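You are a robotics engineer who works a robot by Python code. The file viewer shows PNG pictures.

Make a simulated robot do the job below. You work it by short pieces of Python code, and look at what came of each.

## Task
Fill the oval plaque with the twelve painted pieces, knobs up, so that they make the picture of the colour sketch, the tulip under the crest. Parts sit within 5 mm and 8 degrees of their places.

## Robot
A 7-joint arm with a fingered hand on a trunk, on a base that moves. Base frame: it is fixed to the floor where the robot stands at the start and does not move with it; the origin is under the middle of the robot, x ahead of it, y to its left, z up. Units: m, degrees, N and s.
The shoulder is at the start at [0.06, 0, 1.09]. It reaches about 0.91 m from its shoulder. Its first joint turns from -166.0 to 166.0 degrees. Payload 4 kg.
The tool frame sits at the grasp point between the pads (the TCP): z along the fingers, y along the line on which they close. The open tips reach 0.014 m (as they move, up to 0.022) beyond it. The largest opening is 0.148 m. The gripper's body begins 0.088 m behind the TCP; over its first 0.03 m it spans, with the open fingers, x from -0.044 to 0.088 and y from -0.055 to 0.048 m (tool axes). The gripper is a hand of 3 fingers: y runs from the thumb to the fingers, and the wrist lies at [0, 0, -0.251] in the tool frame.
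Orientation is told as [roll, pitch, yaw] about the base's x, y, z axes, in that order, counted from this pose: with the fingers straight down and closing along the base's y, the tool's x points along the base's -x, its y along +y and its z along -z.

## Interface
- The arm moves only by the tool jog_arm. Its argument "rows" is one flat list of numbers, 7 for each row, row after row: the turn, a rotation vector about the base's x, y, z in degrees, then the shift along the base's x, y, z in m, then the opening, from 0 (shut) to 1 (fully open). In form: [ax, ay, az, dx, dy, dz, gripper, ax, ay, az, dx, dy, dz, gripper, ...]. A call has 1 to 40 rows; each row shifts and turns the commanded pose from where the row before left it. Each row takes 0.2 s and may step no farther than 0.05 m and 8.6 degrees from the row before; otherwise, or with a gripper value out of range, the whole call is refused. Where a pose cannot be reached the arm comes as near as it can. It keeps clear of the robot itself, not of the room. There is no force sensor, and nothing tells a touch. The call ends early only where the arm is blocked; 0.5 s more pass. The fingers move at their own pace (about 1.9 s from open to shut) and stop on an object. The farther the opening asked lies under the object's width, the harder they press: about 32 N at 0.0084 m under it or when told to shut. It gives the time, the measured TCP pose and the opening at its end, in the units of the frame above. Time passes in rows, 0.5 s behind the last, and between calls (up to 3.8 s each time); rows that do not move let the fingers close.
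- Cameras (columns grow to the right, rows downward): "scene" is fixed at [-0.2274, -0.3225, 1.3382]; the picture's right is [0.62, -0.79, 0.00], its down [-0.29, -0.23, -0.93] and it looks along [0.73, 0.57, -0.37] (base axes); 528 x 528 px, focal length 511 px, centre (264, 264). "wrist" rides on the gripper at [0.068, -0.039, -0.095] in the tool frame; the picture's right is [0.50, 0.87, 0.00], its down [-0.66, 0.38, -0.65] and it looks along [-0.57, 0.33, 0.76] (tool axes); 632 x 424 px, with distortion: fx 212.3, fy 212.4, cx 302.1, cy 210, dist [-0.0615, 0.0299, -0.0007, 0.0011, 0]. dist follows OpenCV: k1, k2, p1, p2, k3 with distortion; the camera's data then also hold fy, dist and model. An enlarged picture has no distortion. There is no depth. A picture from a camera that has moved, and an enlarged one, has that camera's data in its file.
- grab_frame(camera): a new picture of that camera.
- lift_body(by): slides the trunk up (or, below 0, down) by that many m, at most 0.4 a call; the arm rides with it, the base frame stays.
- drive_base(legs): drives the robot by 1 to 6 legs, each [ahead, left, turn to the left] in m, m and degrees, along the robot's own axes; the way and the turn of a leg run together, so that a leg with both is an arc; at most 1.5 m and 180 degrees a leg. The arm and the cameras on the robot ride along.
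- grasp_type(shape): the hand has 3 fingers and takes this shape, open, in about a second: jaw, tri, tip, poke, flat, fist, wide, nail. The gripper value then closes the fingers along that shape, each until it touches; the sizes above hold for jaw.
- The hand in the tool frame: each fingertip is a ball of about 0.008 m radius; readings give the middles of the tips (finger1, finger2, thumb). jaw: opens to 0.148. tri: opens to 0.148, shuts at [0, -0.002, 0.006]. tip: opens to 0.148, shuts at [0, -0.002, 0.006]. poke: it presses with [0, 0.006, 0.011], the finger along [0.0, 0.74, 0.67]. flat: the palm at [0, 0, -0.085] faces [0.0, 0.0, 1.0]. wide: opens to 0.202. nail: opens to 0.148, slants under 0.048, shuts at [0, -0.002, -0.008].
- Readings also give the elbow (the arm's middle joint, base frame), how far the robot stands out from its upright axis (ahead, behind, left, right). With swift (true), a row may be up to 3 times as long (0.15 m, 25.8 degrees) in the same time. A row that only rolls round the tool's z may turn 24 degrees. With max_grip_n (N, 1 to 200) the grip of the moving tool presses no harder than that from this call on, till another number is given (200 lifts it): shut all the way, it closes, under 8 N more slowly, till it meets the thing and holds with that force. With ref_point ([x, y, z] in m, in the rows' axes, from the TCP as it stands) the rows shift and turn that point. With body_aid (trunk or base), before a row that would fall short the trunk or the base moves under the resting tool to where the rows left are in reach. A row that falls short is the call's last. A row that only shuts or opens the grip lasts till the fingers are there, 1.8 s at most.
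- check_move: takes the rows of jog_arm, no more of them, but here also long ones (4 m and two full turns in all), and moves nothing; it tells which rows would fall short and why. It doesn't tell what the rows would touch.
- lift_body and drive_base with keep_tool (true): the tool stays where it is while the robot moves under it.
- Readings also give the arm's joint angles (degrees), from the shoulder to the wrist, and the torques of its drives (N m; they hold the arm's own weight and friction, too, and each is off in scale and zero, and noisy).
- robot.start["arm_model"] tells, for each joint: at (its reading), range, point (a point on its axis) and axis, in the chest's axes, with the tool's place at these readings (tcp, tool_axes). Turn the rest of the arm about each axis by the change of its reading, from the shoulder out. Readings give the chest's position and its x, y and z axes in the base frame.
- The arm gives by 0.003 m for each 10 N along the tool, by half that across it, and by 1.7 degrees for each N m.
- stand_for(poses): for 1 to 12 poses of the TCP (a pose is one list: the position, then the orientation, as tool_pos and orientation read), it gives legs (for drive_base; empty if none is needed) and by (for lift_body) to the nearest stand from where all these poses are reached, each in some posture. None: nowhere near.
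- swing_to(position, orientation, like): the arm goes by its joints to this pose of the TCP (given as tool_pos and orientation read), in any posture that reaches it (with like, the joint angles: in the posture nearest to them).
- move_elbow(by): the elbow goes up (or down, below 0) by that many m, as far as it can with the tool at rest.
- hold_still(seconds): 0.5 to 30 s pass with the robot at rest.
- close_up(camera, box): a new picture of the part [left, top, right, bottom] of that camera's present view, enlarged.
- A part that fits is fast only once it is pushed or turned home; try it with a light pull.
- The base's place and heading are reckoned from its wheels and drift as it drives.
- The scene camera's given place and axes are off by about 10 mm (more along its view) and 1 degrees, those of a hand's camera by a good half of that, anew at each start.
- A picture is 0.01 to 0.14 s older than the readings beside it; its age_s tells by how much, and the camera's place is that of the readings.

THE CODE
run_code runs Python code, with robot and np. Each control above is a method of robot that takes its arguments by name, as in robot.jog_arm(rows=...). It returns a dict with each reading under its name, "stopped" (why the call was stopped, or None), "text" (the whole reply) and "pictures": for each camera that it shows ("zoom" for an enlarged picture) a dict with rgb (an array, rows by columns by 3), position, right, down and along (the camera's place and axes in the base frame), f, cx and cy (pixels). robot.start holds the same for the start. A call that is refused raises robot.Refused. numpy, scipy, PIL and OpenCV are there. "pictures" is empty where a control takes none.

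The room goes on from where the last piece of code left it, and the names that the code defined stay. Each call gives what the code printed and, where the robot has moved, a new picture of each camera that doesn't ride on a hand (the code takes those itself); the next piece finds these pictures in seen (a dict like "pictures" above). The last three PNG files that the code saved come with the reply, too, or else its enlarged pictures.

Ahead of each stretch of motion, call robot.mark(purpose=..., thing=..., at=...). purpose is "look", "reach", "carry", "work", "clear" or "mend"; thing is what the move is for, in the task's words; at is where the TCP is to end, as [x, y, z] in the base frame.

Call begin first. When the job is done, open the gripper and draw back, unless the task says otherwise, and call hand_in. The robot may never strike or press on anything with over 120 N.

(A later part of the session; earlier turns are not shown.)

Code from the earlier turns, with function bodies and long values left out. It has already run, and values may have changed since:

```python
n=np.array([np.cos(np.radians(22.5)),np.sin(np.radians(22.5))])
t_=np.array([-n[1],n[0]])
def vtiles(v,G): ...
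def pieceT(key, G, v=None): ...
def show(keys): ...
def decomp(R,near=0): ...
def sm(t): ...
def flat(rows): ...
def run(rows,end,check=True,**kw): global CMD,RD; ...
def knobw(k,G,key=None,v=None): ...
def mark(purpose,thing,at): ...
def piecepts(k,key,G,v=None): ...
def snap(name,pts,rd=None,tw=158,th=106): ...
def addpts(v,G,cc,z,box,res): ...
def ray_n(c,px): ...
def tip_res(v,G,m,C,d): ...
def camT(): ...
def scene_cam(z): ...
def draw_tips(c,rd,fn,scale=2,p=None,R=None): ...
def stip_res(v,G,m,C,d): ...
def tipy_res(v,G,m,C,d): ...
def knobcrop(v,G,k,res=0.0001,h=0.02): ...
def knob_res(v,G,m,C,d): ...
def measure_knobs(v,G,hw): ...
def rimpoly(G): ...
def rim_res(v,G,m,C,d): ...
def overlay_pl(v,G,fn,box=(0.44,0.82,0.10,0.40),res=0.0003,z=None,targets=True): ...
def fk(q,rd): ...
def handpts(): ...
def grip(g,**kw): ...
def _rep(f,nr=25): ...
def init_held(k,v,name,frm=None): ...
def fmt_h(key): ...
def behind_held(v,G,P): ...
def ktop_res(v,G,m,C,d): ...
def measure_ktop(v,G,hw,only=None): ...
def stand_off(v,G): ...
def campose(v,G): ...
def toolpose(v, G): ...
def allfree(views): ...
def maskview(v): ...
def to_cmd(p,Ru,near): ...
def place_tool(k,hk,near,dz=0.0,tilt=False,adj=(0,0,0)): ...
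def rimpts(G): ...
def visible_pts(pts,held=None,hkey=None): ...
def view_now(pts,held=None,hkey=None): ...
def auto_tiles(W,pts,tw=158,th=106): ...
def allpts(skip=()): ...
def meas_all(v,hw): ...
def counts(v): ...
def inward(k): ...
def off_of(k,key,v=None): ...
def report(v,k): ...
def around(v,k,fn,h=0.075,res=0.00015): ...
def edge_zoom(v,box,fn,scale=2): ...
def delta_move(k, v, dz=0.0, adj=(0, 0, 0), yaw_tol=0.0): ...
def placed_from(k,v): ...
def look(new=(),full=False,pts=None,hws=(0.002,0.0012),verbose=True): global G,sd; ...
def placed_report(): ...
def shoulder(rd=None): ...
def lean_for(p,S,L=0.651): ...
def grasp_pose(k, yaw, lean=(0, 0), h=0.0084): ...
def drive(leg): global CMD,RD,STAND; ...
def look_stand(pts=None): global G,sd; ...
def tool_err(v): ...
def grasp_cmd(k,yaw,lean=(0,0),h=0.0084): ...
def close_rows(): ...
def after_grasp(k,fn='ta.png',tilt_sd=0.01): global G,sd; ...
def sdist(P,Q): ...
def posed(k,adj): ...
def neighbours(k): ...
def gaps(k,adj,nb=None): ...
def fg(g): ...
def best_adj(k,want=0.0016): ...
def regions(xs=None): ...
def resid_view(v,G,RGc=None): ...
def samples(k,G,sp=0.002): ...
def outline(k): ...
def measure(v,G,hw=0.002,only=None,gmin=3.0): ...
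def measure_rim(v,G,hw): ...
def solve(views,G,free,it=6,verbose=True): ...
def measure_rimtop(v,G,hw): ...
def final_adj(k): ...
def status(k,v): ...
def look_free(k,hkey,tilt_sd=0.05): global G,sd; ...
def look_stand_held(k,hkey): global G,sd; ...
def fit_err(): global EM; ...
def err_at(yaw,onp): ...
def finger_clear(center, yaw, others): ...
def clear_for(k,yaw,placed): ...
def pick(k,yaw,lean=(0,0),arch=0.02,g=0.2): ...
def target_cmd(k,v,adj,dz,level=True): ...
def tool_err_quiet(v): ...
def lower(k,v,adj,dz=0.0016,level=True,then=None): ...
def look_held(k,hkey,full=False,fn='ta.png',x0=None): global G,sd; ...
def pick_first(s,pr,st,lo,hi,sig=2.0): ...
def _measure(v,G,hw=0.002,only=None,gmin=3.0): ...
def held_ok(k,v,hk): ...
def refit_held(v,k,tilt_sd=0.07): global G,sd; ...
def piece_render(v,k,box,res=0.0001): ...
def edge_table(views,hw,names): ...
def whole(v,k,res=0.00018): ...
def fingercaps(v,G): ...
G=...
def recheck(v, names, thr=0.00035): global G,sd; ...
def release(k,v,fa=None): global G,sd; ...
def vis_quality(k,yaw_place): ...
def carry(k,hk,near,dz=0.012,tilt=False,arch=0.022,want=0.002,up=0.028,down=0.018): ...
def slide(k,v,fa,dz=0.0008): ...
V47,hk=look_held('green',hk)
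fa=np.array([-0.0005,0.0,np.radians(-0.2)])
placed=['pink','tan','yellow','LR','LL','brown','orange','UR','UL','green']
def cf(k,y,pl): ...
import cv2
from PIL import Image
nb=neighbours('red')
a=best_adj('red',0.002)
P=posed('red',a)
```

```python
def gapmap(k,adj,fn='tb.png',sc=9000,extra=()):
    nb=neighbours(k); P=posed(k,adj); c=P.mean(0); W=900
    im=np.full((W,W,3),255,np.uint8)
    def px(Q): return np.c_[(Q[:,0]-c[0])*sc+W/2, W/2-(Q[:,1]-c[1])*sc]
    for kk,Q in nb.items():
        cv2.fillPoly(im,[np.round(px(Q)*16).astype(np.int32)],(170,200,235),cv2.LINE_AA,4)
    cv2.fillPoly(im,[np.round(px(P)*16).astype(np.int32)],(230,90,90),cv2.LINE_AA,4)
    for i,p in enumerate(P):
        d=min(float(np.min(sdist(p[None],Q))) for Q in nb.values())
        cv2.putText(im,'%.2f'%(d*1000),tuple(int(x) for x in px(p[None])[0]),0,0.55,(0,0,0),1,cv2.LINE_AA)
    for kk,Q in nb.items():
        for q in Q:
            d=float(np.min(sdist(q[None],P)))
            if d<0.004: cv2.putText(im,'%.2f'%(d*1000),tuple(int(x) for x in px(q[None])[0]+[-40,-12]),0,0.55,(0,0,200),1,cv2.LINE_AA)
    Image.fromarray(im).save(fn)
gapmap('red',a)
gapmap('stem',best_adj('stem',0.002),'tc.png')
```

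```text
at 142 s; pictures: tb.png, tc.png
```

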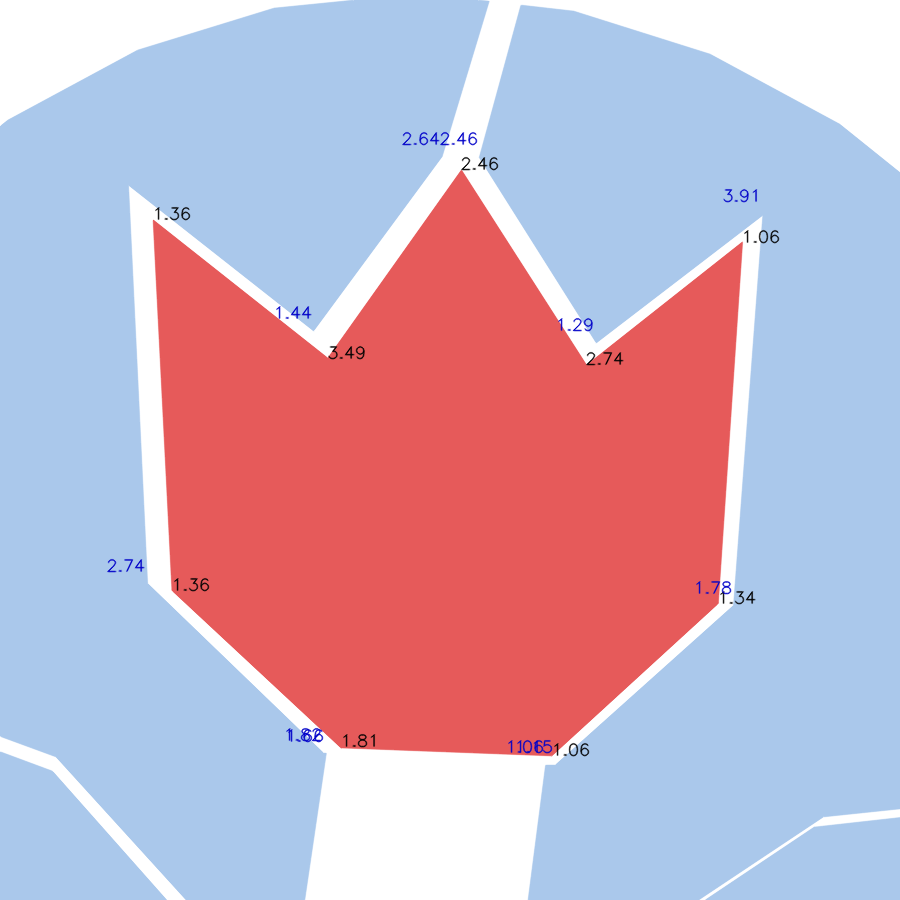

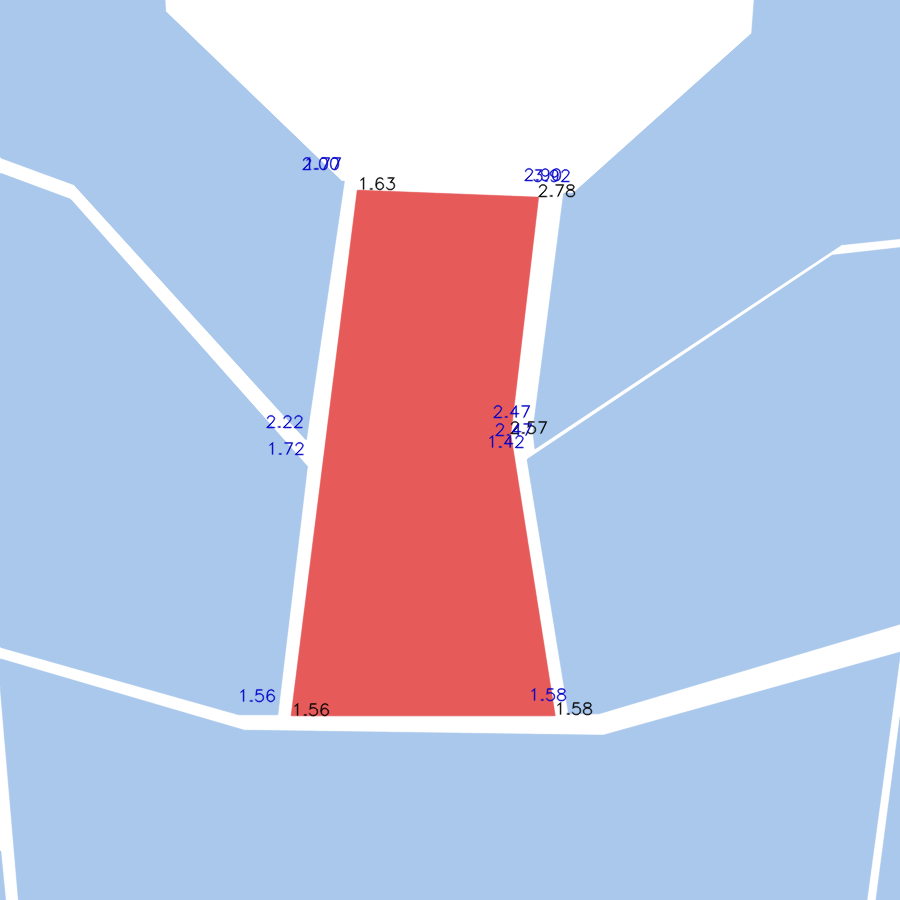

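```python
V49,hk=pick('red',-162)
print(held_ok('red',V49,hk))
```

```text
t 147.3 rows 20 stopped None pos [0.7757, 0.0114, 0.8314] err mm [-1.6 -2.8  0.9] yaw -162.3 dyaw -0.29 dlean [0.29 0.09] grip 0.0073 J [13.7, 72.0, -31.2, 43.9, 31.8, 70.2, 59.8]
   tips [[0.0106, 0.006, 0.0057], [-0.01, 0.0058, 0.0068], [-0.0003, -0.0138, 0.0056]] chest [0.0821, -0.0046, 1.0901]
w49 123 med 0.63 out 0.0 | 
before closing h_red_tmp knob xyz mm [  0.6   -0.89 -15.89] yaw 64.09 tilt [ 0.16 -0.26]
{'red': 80, 'stem': 43}
h_red_w49 knob xyz mm [  0.7   -0.99 -15.7 ] yaw 65.17 tilt [ 0.18 -0.12] sd [0.0002 0.0001 0.0056 0.0002 0.0074 0.007 ]
tool-cmd mm [ 0.36 -2.49  2.01] yaw -0.25 lean [0.28 0.12] view corr [ 0.3 -0.7  0.   0.9  0.3  0.3]
True
at 147 s; pictures: scene, ta.png
```

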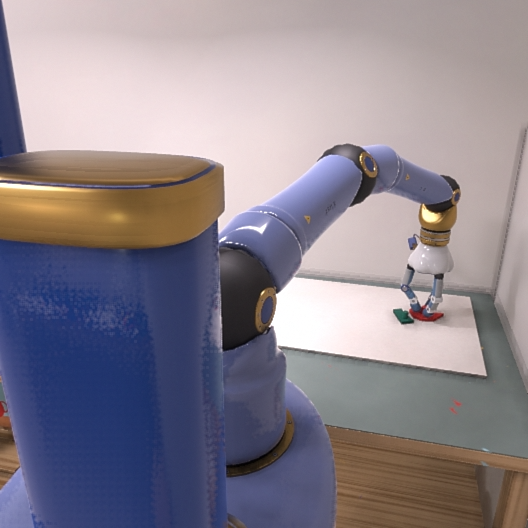

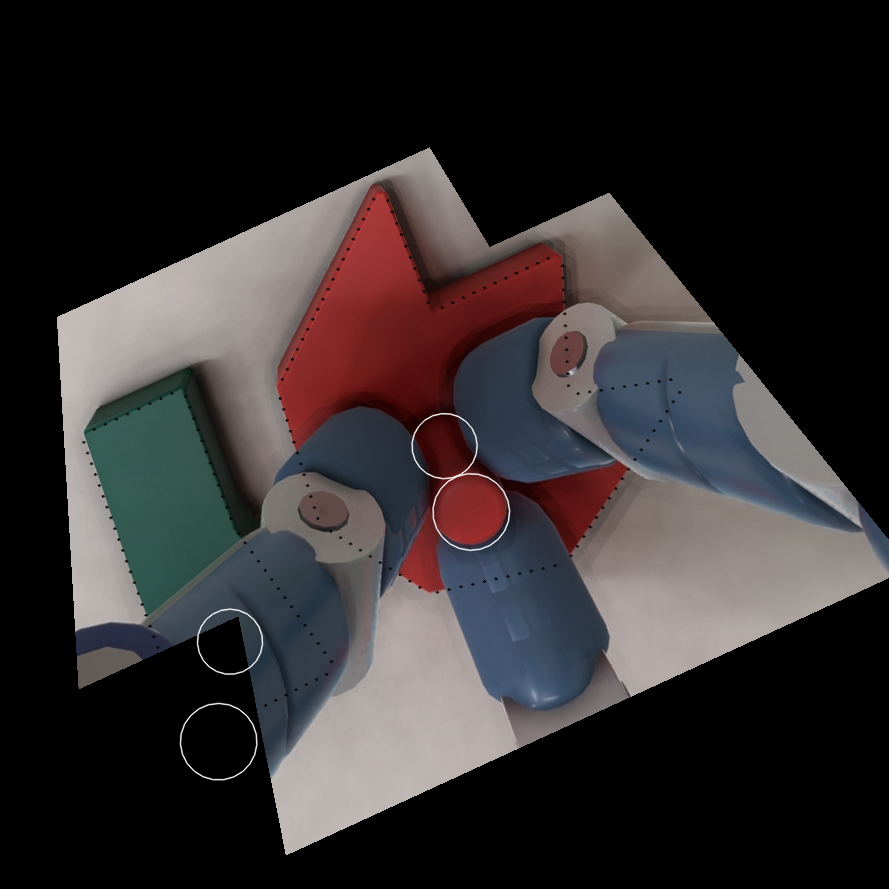

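```python
adj=carry('red',hk,-119)
V50,hk=look_held('red',hk,full=True); placed_report()
```

```text
adj mm [ 0.49 -0.43] deg 0.19 gaps {'UL': 1.36, 'UR': 1.06} nominal {'UL': 1.16, 'UR': 0.57}
target [0.5425 0.494  0.8415] -119.84 [0. 0.]
t 151.2 rows 17 stopped None pos [0.5407, 0.4922, 0.8434] err mm [-1.8 -1.8  1.9] yaw -119.8 dyaw -0.1 dlean [0.06 0.31] grip 0.0057 J [-35.9, 65.3, -24.2, 53.6, 24.5, 65.3, 68.1]
   tips [[0.0094, 0.005, 0.0068], [-0.0091, 0.0045, 0.005], [-0.0006, -0.0125, 0.0059]] chest [0.0818, -0.0053, 1.089]
tries [(42, (-3.2, -2.8)), (41, (-3.2, -2.8)), (41, (-3.2, -2.8)), (41, (-3.2, -2.8)), (41, (-3.2, -2.9))]
score 41.8 80 h_red_w50 knob xyz mm [  1.67  -0.44 -15.21] yaw 63.70 tilt [-3.16 -2.72] sd [0.0003 0.0002 0.0066 0.0003 0.0121 0.009 ]
tool-cmd mm [-0.49 -0.64  2.04] yaw -0.08 lean [0.14 0.38] view corr [ 1.3 -0.7  0.9  0.1 -0.2 -0.5]
piece off its place (puzzle axes) mm [ 0.78 -1.32 13.71] deg [-3.4  -2.4  -1.21]
w45 810 med 0.23 out 0.0 | w46 775 med 0.29 out 0.01 | w47 765 med 0.24 out 0.02 | w48 799 med 0.23 out 0.01 | w49 123 med 0.55 out 0.0 | w50 823 med 0.32 out 0.02 | 
h_red_w50 knob xyz mm [  1.76  -0.36 -15.33] yaw 63.71 tilt [-3.21 -2.84]
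tool-cmd mm [-0.55 -0.67  2.03] yaw -0.08 lean [0.14 0.38] view corr [ 1.3 -0.7  0.8  0.1 -0.2 -0.5]
piece off its place (puzzle axes) mm [ 0.85 -1.38 13.61] deg [-3.44 -2.52 -1.21]
{'UL': 125, 'UR': 64, 'LL': 101, 'LR': 75, 'red': 71, 'green': 82, 'yellow': 52, 'orange': 63, 'brown': 24, 'tan': 74, 'pink': 43, 'rim': 49}
gaps now {'UL': 0.68, 'UR': -0.15} torques [0.2, -22.56, -1.85, -6.1, 0.18, -0.06, 0.01]
   UL off mm [-0.88  0.15] deg 0.03 sd [0.0004 0.0003 0.0035]
   UR off mm [ 1.1  -0.26] deg -0.21 sd [0.0004 0.0003 0.0031]
   LL off mm [-0.34  0.32] deg -0.26 sd [0.0004 0.0003 0.0033]
   LR off mm [-0.58 -0.67] deg -0.23 sd [0.0004 0.0003 0.0037]
   green off mm [-0.58 -0.14] deg -0.42 sd [0.0005 0.0004 0.0063]
   yellow off mm [-0.46 -0.08] deg 0.12 sd [0.0004 0.0004 0.0057]
   orange off mm [-0.23 -0.99] deg -0.75 sd [0.0005 0.0005 0.0059]
   brown off mm [-0.07 -0.78] deg -0.33 sd [0.0005 0.0005 0.0056]
   tan off mm [-0.84  0.69] deg -1.32 sd [0.0004 0.0004 0.0041]
   pink off mm [-0.64 -0.24] deg -0.04 sd [0.0004 0.0003 0.0036]
at 151 s; pictures: scene, ta.png
```

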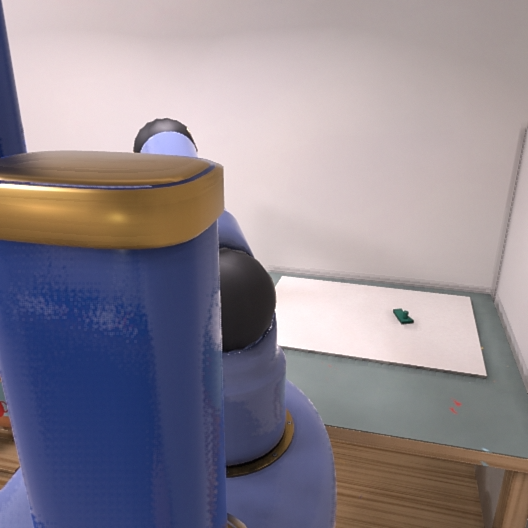

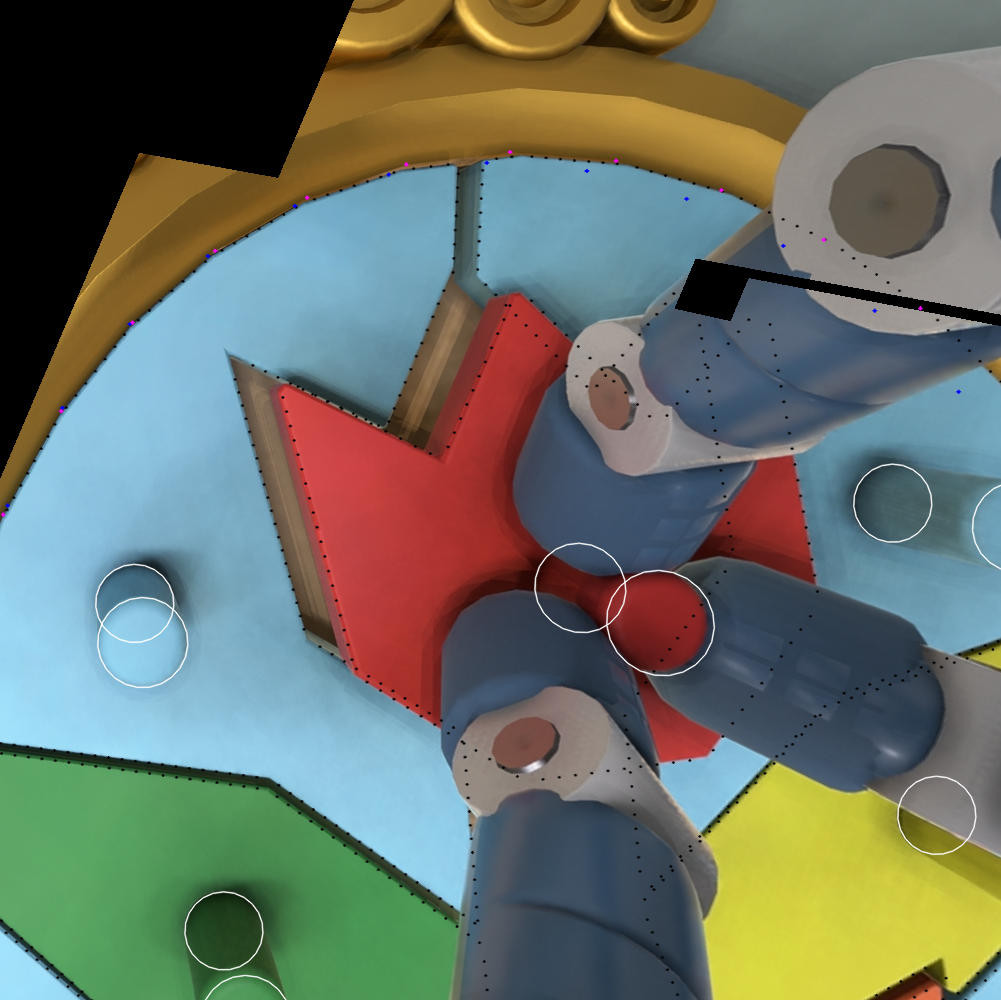

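```python
r=whole(V50,'red',0.00011)
Image.fromarray(np.asarray(r)).save('ta.png')
print(V50.keys() if isinstance(V50,dict) else dir(V50))
print([k for k in G.keys() if 'red' in k])
for k in G.keys():
    if 'red' in k: print(k, np.round(np.asarray(G[k])*1000,2))
```

```text
['C', 'M', 'R', 'Rc', 'W', '__class__', '__delattr__', '__dict__', '__dir__', '__doc__', '__eq__', '__firstlineno__', '__format__', '__ge__', '__getattribute__', '__getstate__', '__gt__', '__hash__', '__init__', '__init_subclass__', '__le__', '__lt__', '__module__', '__ne__', '__new__', '__reduce__', '__reduce_ex__', '__repr__', '__setattr__', '__sizeof__', '__static_attributes__', '__str__', '__subclasshook__', '__weakref__', 'cmd', 'err', 'f', 'held', 'kind', 'name', 'p', 'rd', 'stand', 'state', 'tiles']
['p_red', 'k_red', 'e_red', 'h_red_tmp', 'h_red_w49', 'h_red_w50']
p_red [  708.9     25.92 -1713.26]
k_red [ 2.96 69.91]
e_red [ 0.76 -0.01  0.82 -0.08  0.35  0.01  0.65 -0.08  0.84  0.08  0.61  0.11
  0.73  0.02  0.55  0.06  0.43 -0.03]
h_red_tmp [ 6.0000e-01 -8.9000e-01  1.1185e+03 -1.5890e+01  2.7500e+00 -4.6000e+00]
h_red_w49 [ 7.50000e-01 -9.40000e-01  1.13704e+03 -1.57600e+01  3.14000e+00
 -3.10000e+00]
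h_red_w50 [ 1.760e+00 -3.600e-01  1.112e+03 -1.533e+01 -5.598e+01 -4.965e+01]
at 151 s; pictures: ta.png
```

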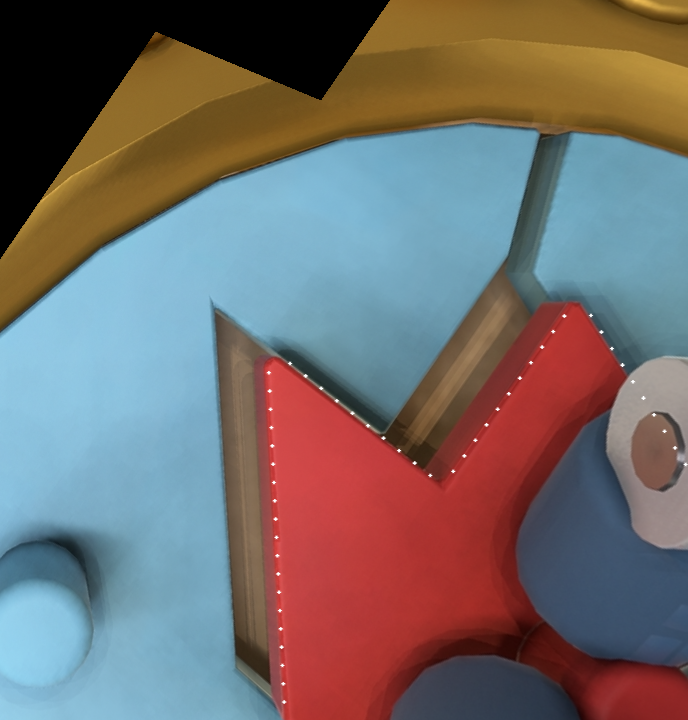

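```python
r=robot.grab_frame(camera='wrist')
im=r['pictures']['wrist']['rgb']
Image.fromarray(im).resize((1264,848),Image.LANCZOS).save('tb.png')
```

```text
at 151 s; pictures: tb.png
```

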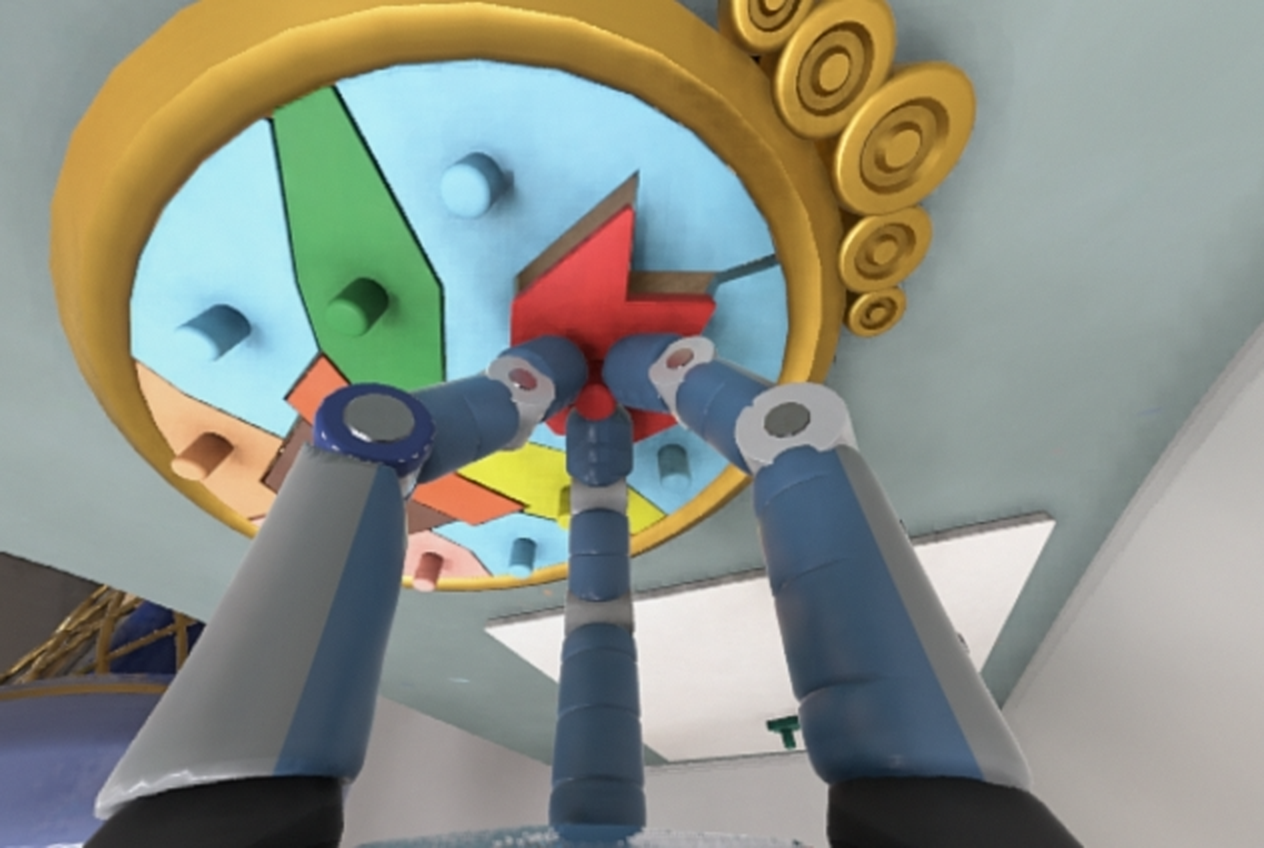

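```python
for a in ('C','M','R','Rc','W','f','p','held','kind'):
    x=getattr(V50,a); print(a, type(x), getattr(x,'shape',None) if not np.isscalar(x) else x)
print(len(V50.tiles), type(V50.tiles[0]), V50.tiles[0].keys() if isinstance(V50.tiles[0],dict) else None)
print(V49.M.shape if hasattr(V49.M,'shape') else None, V49.W if np.isscalar(V49.W) else V49.W.shape)
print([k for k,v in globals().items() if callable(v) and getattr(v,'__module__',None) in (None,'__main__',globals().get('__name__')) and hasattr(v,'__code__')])
```

```text
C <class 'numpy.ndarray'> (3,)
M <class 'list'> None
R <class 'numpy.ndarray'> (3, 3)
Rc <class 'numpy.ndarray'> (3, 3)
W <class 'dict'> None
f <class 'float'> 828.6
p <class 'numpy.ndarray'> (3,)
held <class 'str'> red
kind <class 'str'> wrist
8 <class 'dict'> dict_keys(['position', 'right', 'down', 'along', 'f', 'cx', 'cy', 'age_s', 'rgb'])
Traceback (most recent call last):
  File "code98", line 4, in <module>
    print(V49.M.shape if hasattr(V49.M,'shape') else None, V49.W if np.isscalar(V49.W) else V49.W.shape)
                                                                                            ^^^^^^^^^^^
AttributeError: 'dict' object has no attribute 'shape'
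at 151 s; pictures: none, as the robot has not moved
```

```python
fs=[(k,v.__code__.co_varnames[:v.__code__.co_argcount]) for k,v in list(globals().items()) if hasattr(v,'__code__') and v.__code__.co_filename.startswith('code')]
for k,a in fs: print(k,a,end='; ')
print()
print(V50.W.keys(), V50.W['rgb'].shape)
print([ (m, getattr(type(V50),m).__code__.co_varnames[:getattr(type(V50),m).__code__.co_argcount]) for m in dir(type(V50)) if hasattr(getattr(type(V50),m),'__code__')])
for t in V50.tiles: print(t['rgb'].shape, t['f'], t['cx'], t['cy'], np.round(t['along'],3))
```

```text
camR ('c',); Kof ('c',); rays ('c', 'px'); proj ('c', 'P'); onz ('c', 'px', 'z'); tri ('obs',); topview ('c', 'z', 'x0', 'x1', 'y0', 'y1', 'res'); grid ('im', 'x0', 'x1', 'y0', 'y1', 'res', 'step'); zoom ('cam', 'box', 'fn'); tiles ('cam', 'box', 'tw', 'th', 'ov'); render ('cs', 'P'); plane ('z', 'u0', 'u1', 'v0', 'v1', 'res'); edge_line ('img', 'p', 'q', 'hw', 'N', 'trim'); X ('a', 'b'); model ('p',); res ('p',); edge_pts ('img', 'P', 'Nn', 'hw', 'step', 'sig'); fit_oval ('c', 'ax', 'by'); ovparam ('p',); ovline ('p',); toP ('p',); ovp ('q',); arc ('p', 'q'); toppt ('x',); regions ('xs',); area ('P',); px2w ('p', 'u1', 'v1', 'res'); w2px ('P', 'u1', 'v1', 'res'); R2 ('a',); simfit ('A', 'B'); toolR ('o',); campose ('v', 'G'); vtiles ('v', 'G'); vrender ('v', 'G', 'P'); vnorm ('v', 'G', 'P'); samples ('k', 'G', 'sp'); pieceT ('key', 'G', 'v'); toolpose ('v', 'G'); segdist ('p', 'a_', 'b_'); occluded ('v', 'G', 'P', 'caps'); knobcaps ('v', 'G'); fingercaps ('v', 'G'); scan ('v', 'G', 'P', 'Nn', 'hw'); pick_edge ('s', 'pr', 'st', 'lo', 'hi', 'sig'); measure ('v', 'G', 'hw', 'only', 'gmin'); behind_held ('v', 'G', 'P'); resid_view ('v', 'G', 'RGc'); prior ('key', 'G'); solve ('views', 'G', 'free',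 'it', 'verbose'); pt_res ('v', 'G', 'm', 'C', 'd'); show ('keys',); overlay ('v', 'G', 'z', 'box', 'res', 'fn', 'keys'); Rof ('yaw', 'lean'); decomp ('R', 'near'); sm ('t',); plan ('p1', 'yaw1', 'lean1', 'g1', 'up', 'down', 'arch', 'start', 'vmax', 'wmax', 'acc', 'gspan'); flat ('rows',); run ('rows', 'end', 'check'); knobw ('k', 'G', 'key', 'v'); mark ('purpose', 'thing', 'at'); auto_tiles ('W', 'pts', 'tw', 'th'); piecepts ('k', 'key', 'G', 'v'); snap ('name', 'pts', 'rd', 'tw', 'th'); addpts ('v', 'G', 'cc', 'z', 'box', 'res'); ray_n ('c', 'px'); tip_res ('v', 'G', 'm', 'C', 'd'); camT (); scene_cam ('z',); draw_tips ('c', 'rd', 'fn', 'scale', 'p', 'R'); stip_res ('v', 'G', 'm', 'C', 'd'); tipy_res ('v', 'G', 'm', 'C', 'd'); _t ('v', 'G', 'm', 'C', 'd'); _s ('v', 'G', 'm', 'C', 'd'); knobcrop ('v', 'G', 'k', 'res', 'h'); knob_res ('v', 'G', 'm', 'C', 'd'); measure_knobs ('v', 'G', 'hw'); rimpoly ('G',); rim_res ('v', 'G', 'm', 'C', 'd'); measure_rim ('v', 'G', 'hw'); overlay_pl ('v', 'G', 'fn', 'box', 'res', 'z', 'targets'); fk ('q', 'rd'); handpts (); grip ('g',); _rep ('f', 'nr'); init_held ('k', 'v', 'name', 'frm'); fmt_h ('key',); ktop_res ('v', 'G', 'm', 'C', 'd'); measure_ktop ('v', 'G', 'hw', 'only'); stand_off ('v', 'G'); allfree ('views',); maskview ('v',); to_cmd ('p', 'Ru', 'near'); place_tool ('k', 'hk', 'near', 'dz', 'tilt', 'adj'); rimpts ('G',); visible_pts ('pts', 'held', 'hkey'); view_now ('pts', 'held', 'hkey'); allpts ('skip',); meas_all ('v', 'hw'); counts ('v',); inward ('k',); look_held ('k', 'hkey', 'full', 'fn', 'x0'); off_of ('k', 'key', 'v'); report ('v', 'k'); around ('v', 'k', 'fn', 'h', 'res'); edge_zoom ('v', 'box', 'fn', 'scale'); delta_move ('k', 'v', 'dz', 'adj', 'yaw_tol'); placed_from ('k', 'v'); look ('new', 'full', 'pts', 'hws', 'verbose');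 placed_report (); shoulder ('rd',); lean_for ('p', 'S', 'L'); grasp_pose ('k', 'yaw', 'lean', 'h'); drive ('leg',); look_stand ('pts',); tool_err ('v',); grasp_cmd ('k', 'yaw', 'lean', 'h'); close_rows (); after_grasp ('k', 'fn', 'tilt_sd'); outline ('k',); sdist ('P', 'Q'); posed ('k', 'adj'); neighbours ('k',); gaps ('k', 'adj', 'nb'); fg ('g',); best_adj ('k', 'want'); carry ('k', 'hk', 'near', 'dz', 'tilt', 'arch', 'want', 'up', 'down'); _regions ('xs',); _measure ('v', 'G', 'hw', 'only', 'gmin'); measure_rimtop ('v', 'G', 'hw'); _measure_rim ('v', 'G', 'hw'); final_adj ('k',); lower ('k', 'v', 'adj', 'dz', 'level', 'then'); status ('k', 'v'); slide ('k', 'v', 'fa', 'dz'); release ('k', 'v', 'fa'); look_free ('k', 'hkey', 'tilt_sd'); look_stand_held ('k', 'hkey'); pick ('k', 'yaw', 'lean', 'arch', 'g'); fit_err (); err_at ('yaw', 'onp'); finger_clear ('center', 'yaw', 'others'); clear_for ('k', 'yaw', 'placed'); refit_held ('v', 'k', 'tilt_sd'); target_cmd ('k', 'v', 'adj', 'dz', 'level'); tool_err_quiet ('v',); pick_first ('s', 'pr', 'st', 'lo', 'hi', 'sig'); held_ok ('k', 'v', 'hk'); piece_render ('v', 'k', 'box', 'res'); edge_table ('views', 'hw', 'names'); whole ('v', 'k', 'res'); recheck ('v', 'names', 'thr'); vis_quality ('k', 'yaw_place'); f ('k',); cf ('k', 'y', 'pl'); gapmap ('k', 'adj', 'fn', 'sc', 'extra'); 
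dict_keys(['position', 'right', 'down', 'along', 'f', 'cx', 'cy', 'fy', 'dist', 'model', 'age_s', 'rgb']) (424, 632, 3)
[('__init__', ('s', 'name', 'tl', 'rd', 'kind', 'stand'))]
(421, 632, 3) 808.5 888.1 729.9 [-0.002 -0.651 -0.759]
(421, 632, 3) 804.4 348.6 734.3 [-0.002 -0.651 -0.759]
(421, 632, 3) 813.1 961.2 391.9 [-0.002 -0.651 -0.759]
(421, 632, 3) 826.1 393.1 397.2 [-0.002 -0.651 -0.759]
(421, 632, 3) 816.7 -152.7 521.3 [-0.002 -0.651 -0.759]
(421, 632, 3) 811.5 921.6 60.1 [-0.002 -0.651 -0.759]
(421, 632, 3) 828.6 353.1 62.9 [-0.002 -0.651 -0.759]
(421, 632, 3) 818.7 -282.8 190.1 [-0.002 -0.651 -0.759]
at 151 s; pictures: none, as the robot has not moved
```

```python
def camimg(v,box,F=1500):
    x0,y0,x1,y1=box
    W=int((x1-x0)*F);H=int((y1-y0)*F)
    xs,ys=np.meshgrid(x0+(np.arange(W)+0.5)/F,y0+(np.arange(H)+0.5)/F)
    out=np.zeros((H,W,3),np.float32); best=np.full((H,W),-1e9)
    for t in v.tiles:
        u=(xs*t['f']+t['cx']-0.5).astype(np.float32); w=(ys*t['f']+t['cy']-0.5).astype(np.float32)
        h_,w_=t['rgb'].shape[:2]
        m=np.minimum(np.minimum(u,w_-1-u),np.minimum(w,h_-1-w))
        im=cv2.remap(t['rgb'],u,w,cv2.INTER_CUBIC)
        s=(m>0)&(m>best); out[s]=im[s]; best[s]=m[s]
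    return out.astype(np.uint8)
box=(-0.27,-0.54,0.33,0.12)
A=camimg(V49,box);B=camimg(V50,box)
Image.fromarray(A).save('ta.png');Image.fromarray(B).save('tb.png')
ra=(A[...,0].astype(float)-A[...,1]); rb=(B[...,0].astype(float)-B[...,1])
Image.fromarray(np.dstack([(ra>40)*255,(rb>40)*255,(rb>40)*255]).astype(np.uint8)).save('tc.png')
```

```text
at 151 s; pictures: ta.png, tb.png, tc.png
```

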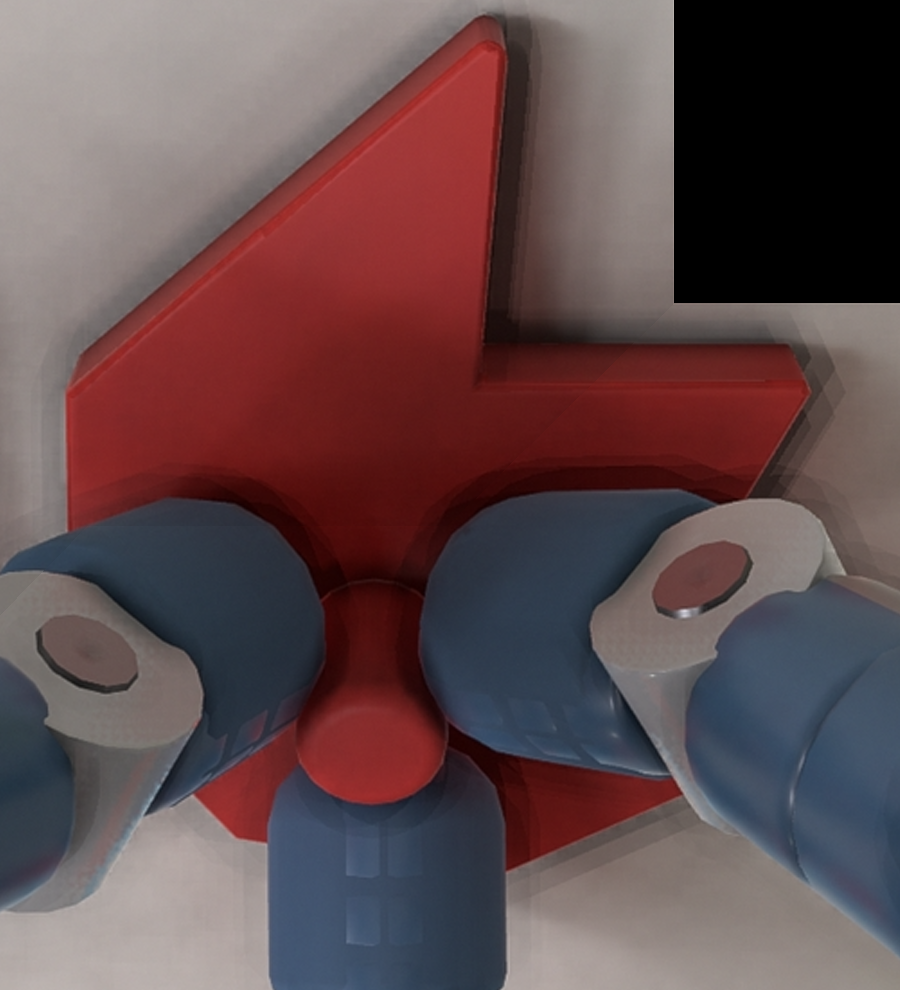

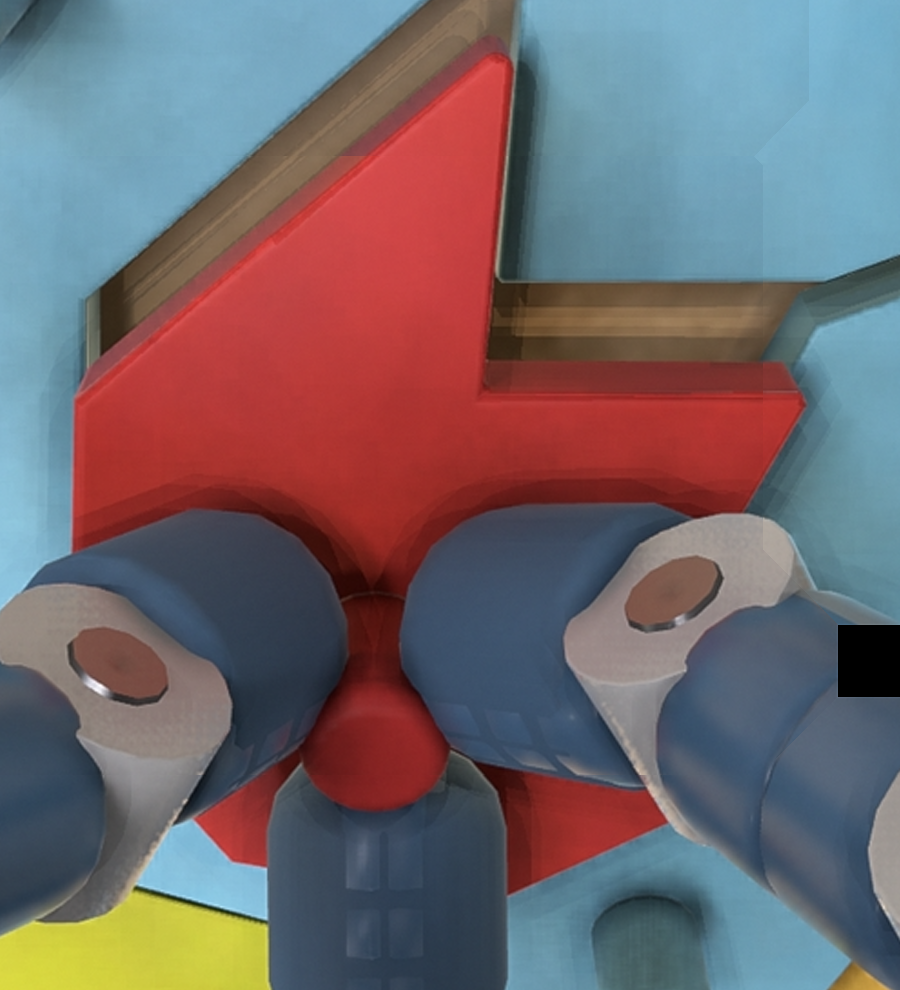

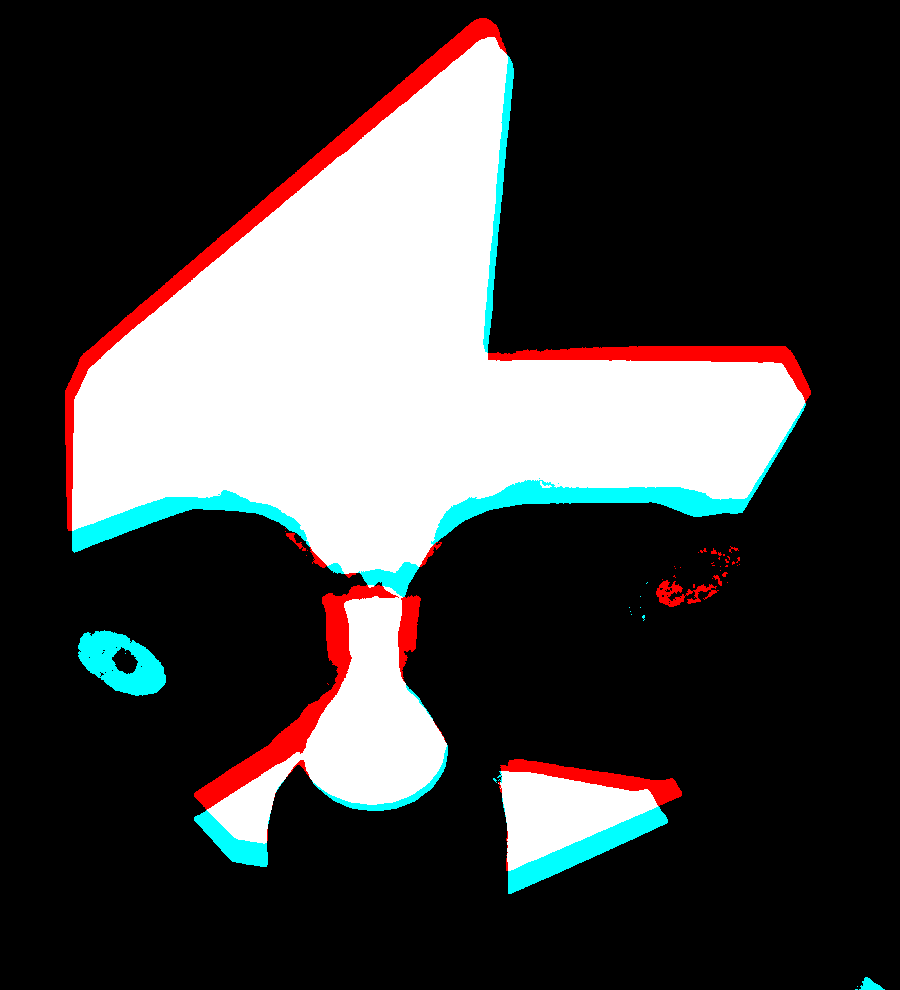

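```python
x=pieceT('h_red_w49',G,V49); print([np.round(np.asarray(a),4) for a in x])
x=campose(V49,G); print([np.round(np.asarray(a),4) for a in x])
x=vtiles(V49,G); print(len(x), {k:(np.round(v,4) if k!='rgb' else v.shape) for k,v in x[0].items()})
print(np.round(outline('red')*1000,2), G['k_red'])
print([ (k,np.round(G[k],5)) for k in G if not any(k.startswith(p) for p in ('p_','k_','e_','h_','q_','w','v_','s'))][:30])
print(V49.state, V50.state)
```

```text
[array([[-1.238e-01,  9.923e-01, -6.000e-04],
       [-9.923e-01, -1.238e-01, -1.600e-03],
       [-1.600e-03,  4.000e-04,  1.000e+00]]), array([0.7085, 0.0247, 0.8167])]
[array([0.8291, 0.0637, 0.9234]), array([[ 0.7306, -0.6828, -0.0039],
       [-0.5165, -0.5564,  0.6508],
       [-0.4466, -0.4734, -0.7592]])]
2 {'position': array([0.8291, 0.0637, 0.9234]), 'right': array([ 0.7306, -0.6828, -0.0039]), 'down': array([-0.5165, -0.5564,  0.6508]), 'along': array([-0.4466, -0.4734, -0.7592]), 'f': np.float64(819.3), 'cx': np.float64(484.4), 'cy': np.float64(452.0), 'age_s': np.float64(0.047), 'rgb': (421, 632, 3)}
[[-30.22 105.26]
 [-28.31  63.97]
 [ -9.6   46.61]
 [ 13.81  45.58]
 [ 32.35  62.4 ]
 [ 35.15 102.53]
 [ 17.81  88.96]
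 [  3.99 110.7 ]
 [-10.93  89.84]] [0.00296307 0.06990986]
[('he', array([-0.00132,  0.00926, -0.01147,  0.00308,  0.00151,  0.00513])), ('b0', array([-0.00023, -0.00152,  0.00207])), ('c', array([0.00087])), ('th', array([0.00773])), ('zt', array([0.81658])), ('zf', array([0.80687])), ('xs', array([0.09461])), ('kn', array([0.00586, 0.016  ])), ('rim', array([-3.00e-05, -1.00e-05,  6.97e-03])), ('pl', array([ 0.48328,  0.45612, -0.95707])), ('kt', array([0.00586, 0.01611])), ('b2', array([-0.00055,  0.00119, -0.00073])), ('ch', array([0.00024])), ('b3', array([0.00101, 0.0003 , 0.00024]))]
{'UL': 'q_UL', 'UR': 'q_UR', 'LL': 'q_LL', 'LR': 'q_LR', 'red': 'h_red_w49', 'stem': 'p_stem', 'green': 'q_green', 'yellow': 'q_yellow', 'orange': 'q_orange', 'brown': 'q_brown_w35', 'tan': 'q_tan', 'pink': 'q_pink'} {'UL': 'q_UL', 'UR': 'q_UR', 'LL': 'q_LL', 'LR': 'q_LR', 'red': 'h_red_w50', 'stem': 'p_stem', 'green': 'q_green', 'yellow': 'q_yellow', 'orange': 'q_orange', 'brown': 'q_brown_w35', 'tan': 'q_tan', 'pink': 'q_pink'}
at 151 s; pictures: none, as the robot has not moved
```

```python
from scipy.optimize import least_squares
from scipy.spatial.transform import Rotation as Rot
from scipy.ndimage import map_coordinates, gaussian_filter1d
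def cam_pose_of(key,v):
    R,t=pieceT(key,G,v); C,Rc=campose(v,G); return Rc@R, Rc@(t-C)
def pj(R,t,P,box,F=1500):
    Q=P@R.T+t; return np.c_[(Q[:,0]/Q[:,2]-box[0])*F-0.5,(Q[:,1]/Q[:,2]-box[1])*F-0.5]
O=outline('red'); th=float(G['th'][0]); kc=np.array(G['k_red'])
def drawpose(img,R,t,box,k='red',F=1500):
    O=outline(k); kc=np.array(G['k_'+k]); im=img.copy()
    for z,col in ((0,(255,255,255)),(-th,(255,255,0))):
        for i in range(len(O)):
            a_,b_=O[i],O[(i+1)%len(O)]; N=max(2,int(np.linalg.norm(b_-a_)/0.0015))
            P=np.c_[a_+(b_-a_)*np.linspace(0,1,N)[:,None],np.full(N,z)]
            for p in pj(R,t,P,box,F): cv2.circle(im,(int(p[0]*16),int(p[1]*16)),20,col,-1,cv2.LINE_AA,4)
    an=np.linspace(0,2*np.pi,36,endpoint=False)
    for z in (0,0.0161):
        P=np.c_[kc+0.00586*np.c_[np.cos(an),np.sin(an)],np.full(36,z)]
        for p in pj(R,t,P,box,F): cv2.circle(im,(int(p[0]*16),int(p[1]*16)),20,(0,255,0),-1,cv2.LINE_AA,4)
    return im
RA,tA=cam_pose_of('h_red_w49',V49); RB,tB=cam_pose_of('h_red_w50',V50)
Image.fromarray(drawpose(A,RA,tA,box)).save('ta.png'); Image.fromarray(drawpose(B,RB,tB,box)).save('tb.png')
```

```text
at 151 s; pictures: ta.png, tb.png
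```

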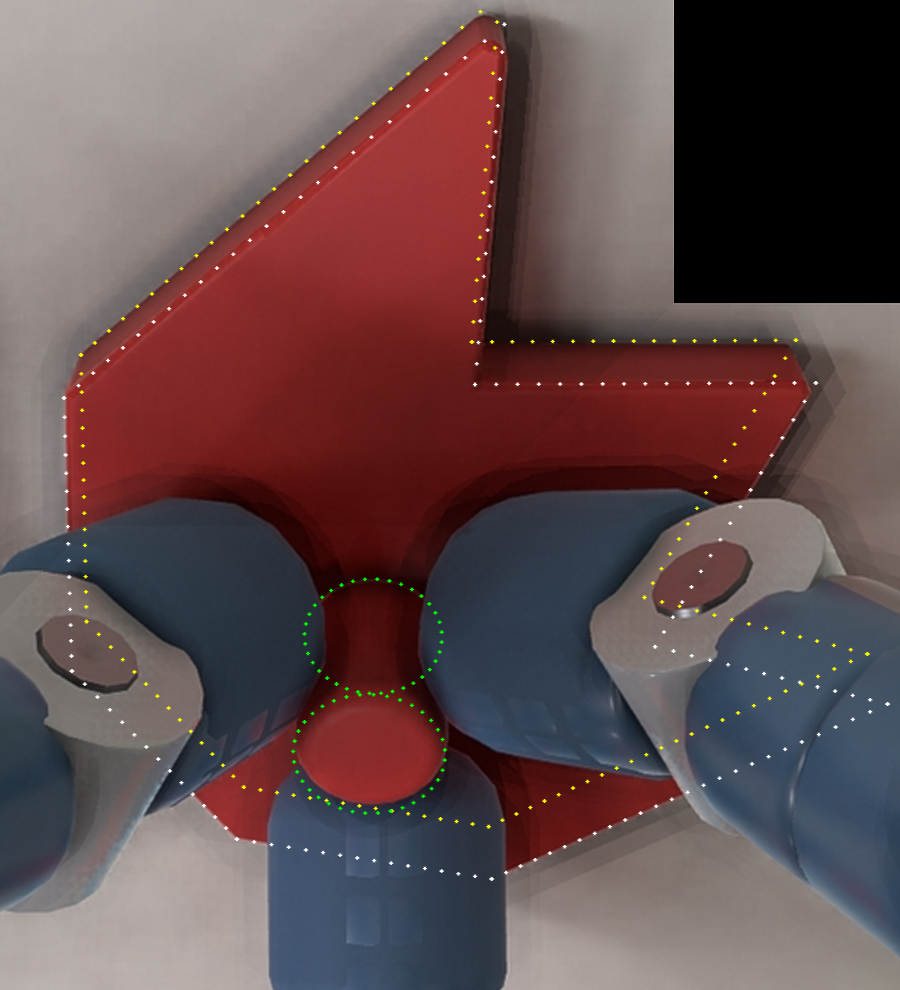

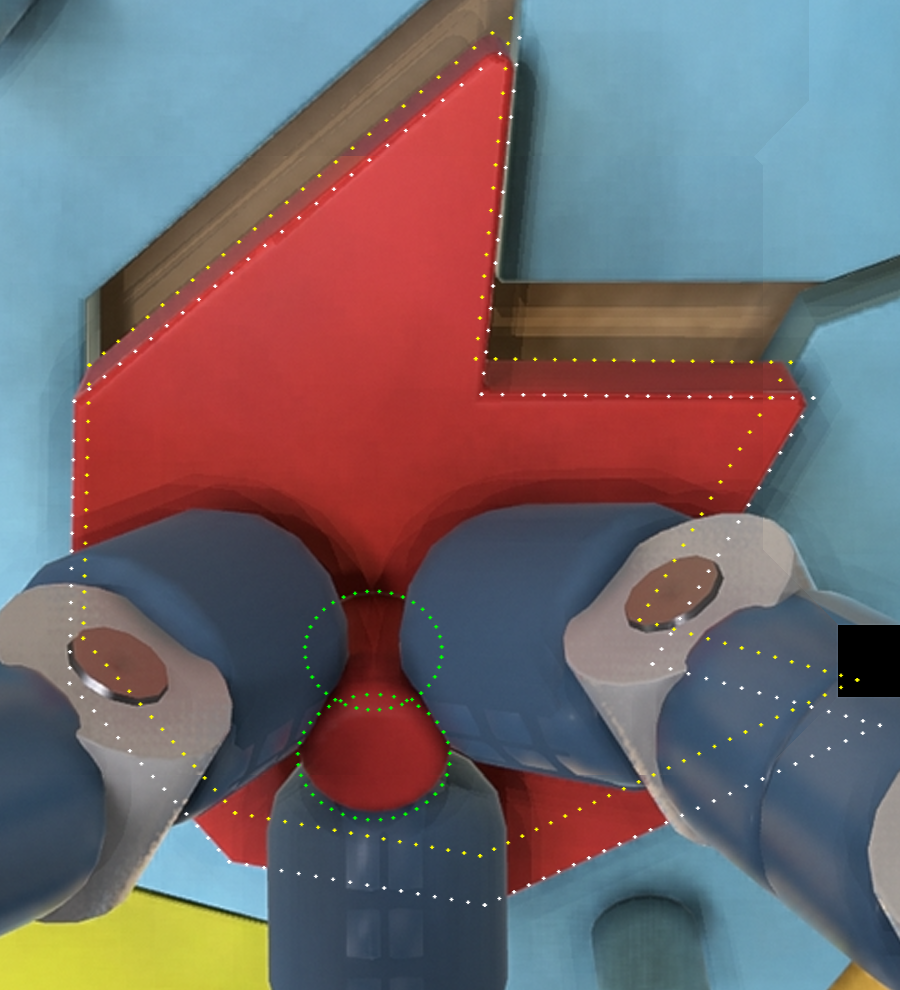

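```python
adj=best_adj('red',0.002); print(np.round(adj[:2]*1000,2),np.degrees(adj[2]),fg(gaps('red',adj)))
lower('red',V50,adj,dz=0.0100)
V51,hk=look_held('red',hk)
C_=camimg(V51,box); R_,t__=cam_pose_of(hk,V51)
Image.fromarray(drawpose(C_,R_,t__,box)).save('tb.png')
```

```text
[ 0.52 -0.44] 0.1731436302975174 {'UL': 1.31, 'UR': 1.05}
delta mm [ 0.18 -0.24 -3.53] deg 1.48 lean [ 4.03 -1.35]
t 152.5 rows 6 stopped None pos [0.5401, 0.4904, 0.8404] err mm [-2.5 -3.4  2.4] yaw -118.46 dyaw -0.23 dlean [0.31 0.13] grip 0.0055 J [-36.0, 61.7, -22.6, 61.7, 26.1, 57.2, 63.8]
   tips [[0.0094, 0.005, 0.0068], [-0.0103, 0.0048, 0.0062], [-0.0006, -0.0125, 0.0059]] chest [0.0818, -0.0052, 1.089]
tries [(55, (-2.9, -2.2)), (55, (-2.9, -2.2)), (55, (-2.9, -2.2)), (55, (-2.9, -2.2)), (55, (-2.9, -2.2))]
score 54.7 67 h_red_w51 knob xyz mm [  1.49  -0.68 -15.07] yaw 63.06 tilt [-2.85 -2.21] sd [0.0002 0.0002 0.0066 0.0003 0.0124 0.0087]
tool-cmd mm [-0.87 -0.82  1.96] yaw -0.29 lean [0.17 0.28] view corr [ 0.9 -0.5 -0.2  0.2  1.  -0.3]
piece off its place (puzzle axes) mm [ 0.06 -0.67 10.21] deg [ 0.41  0.65 -0.65]
{'UL': 145, 'UR': 76, 'LL': 106, 'LR': 74, 'red': 67, 'green': 80, 'yellow': 64, 'orange': 62, 'brown': 37, 'tan': 82, 'pink': 38, 'rim': 38}
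gaps now {'UL': 1.09, 'UR': 0.65} torques [0.09, -21.19, -2.15, -6.34, 0.09, -0.04, 0.08]
at 153 s; pictures: scene, ta.png, tb.png
```

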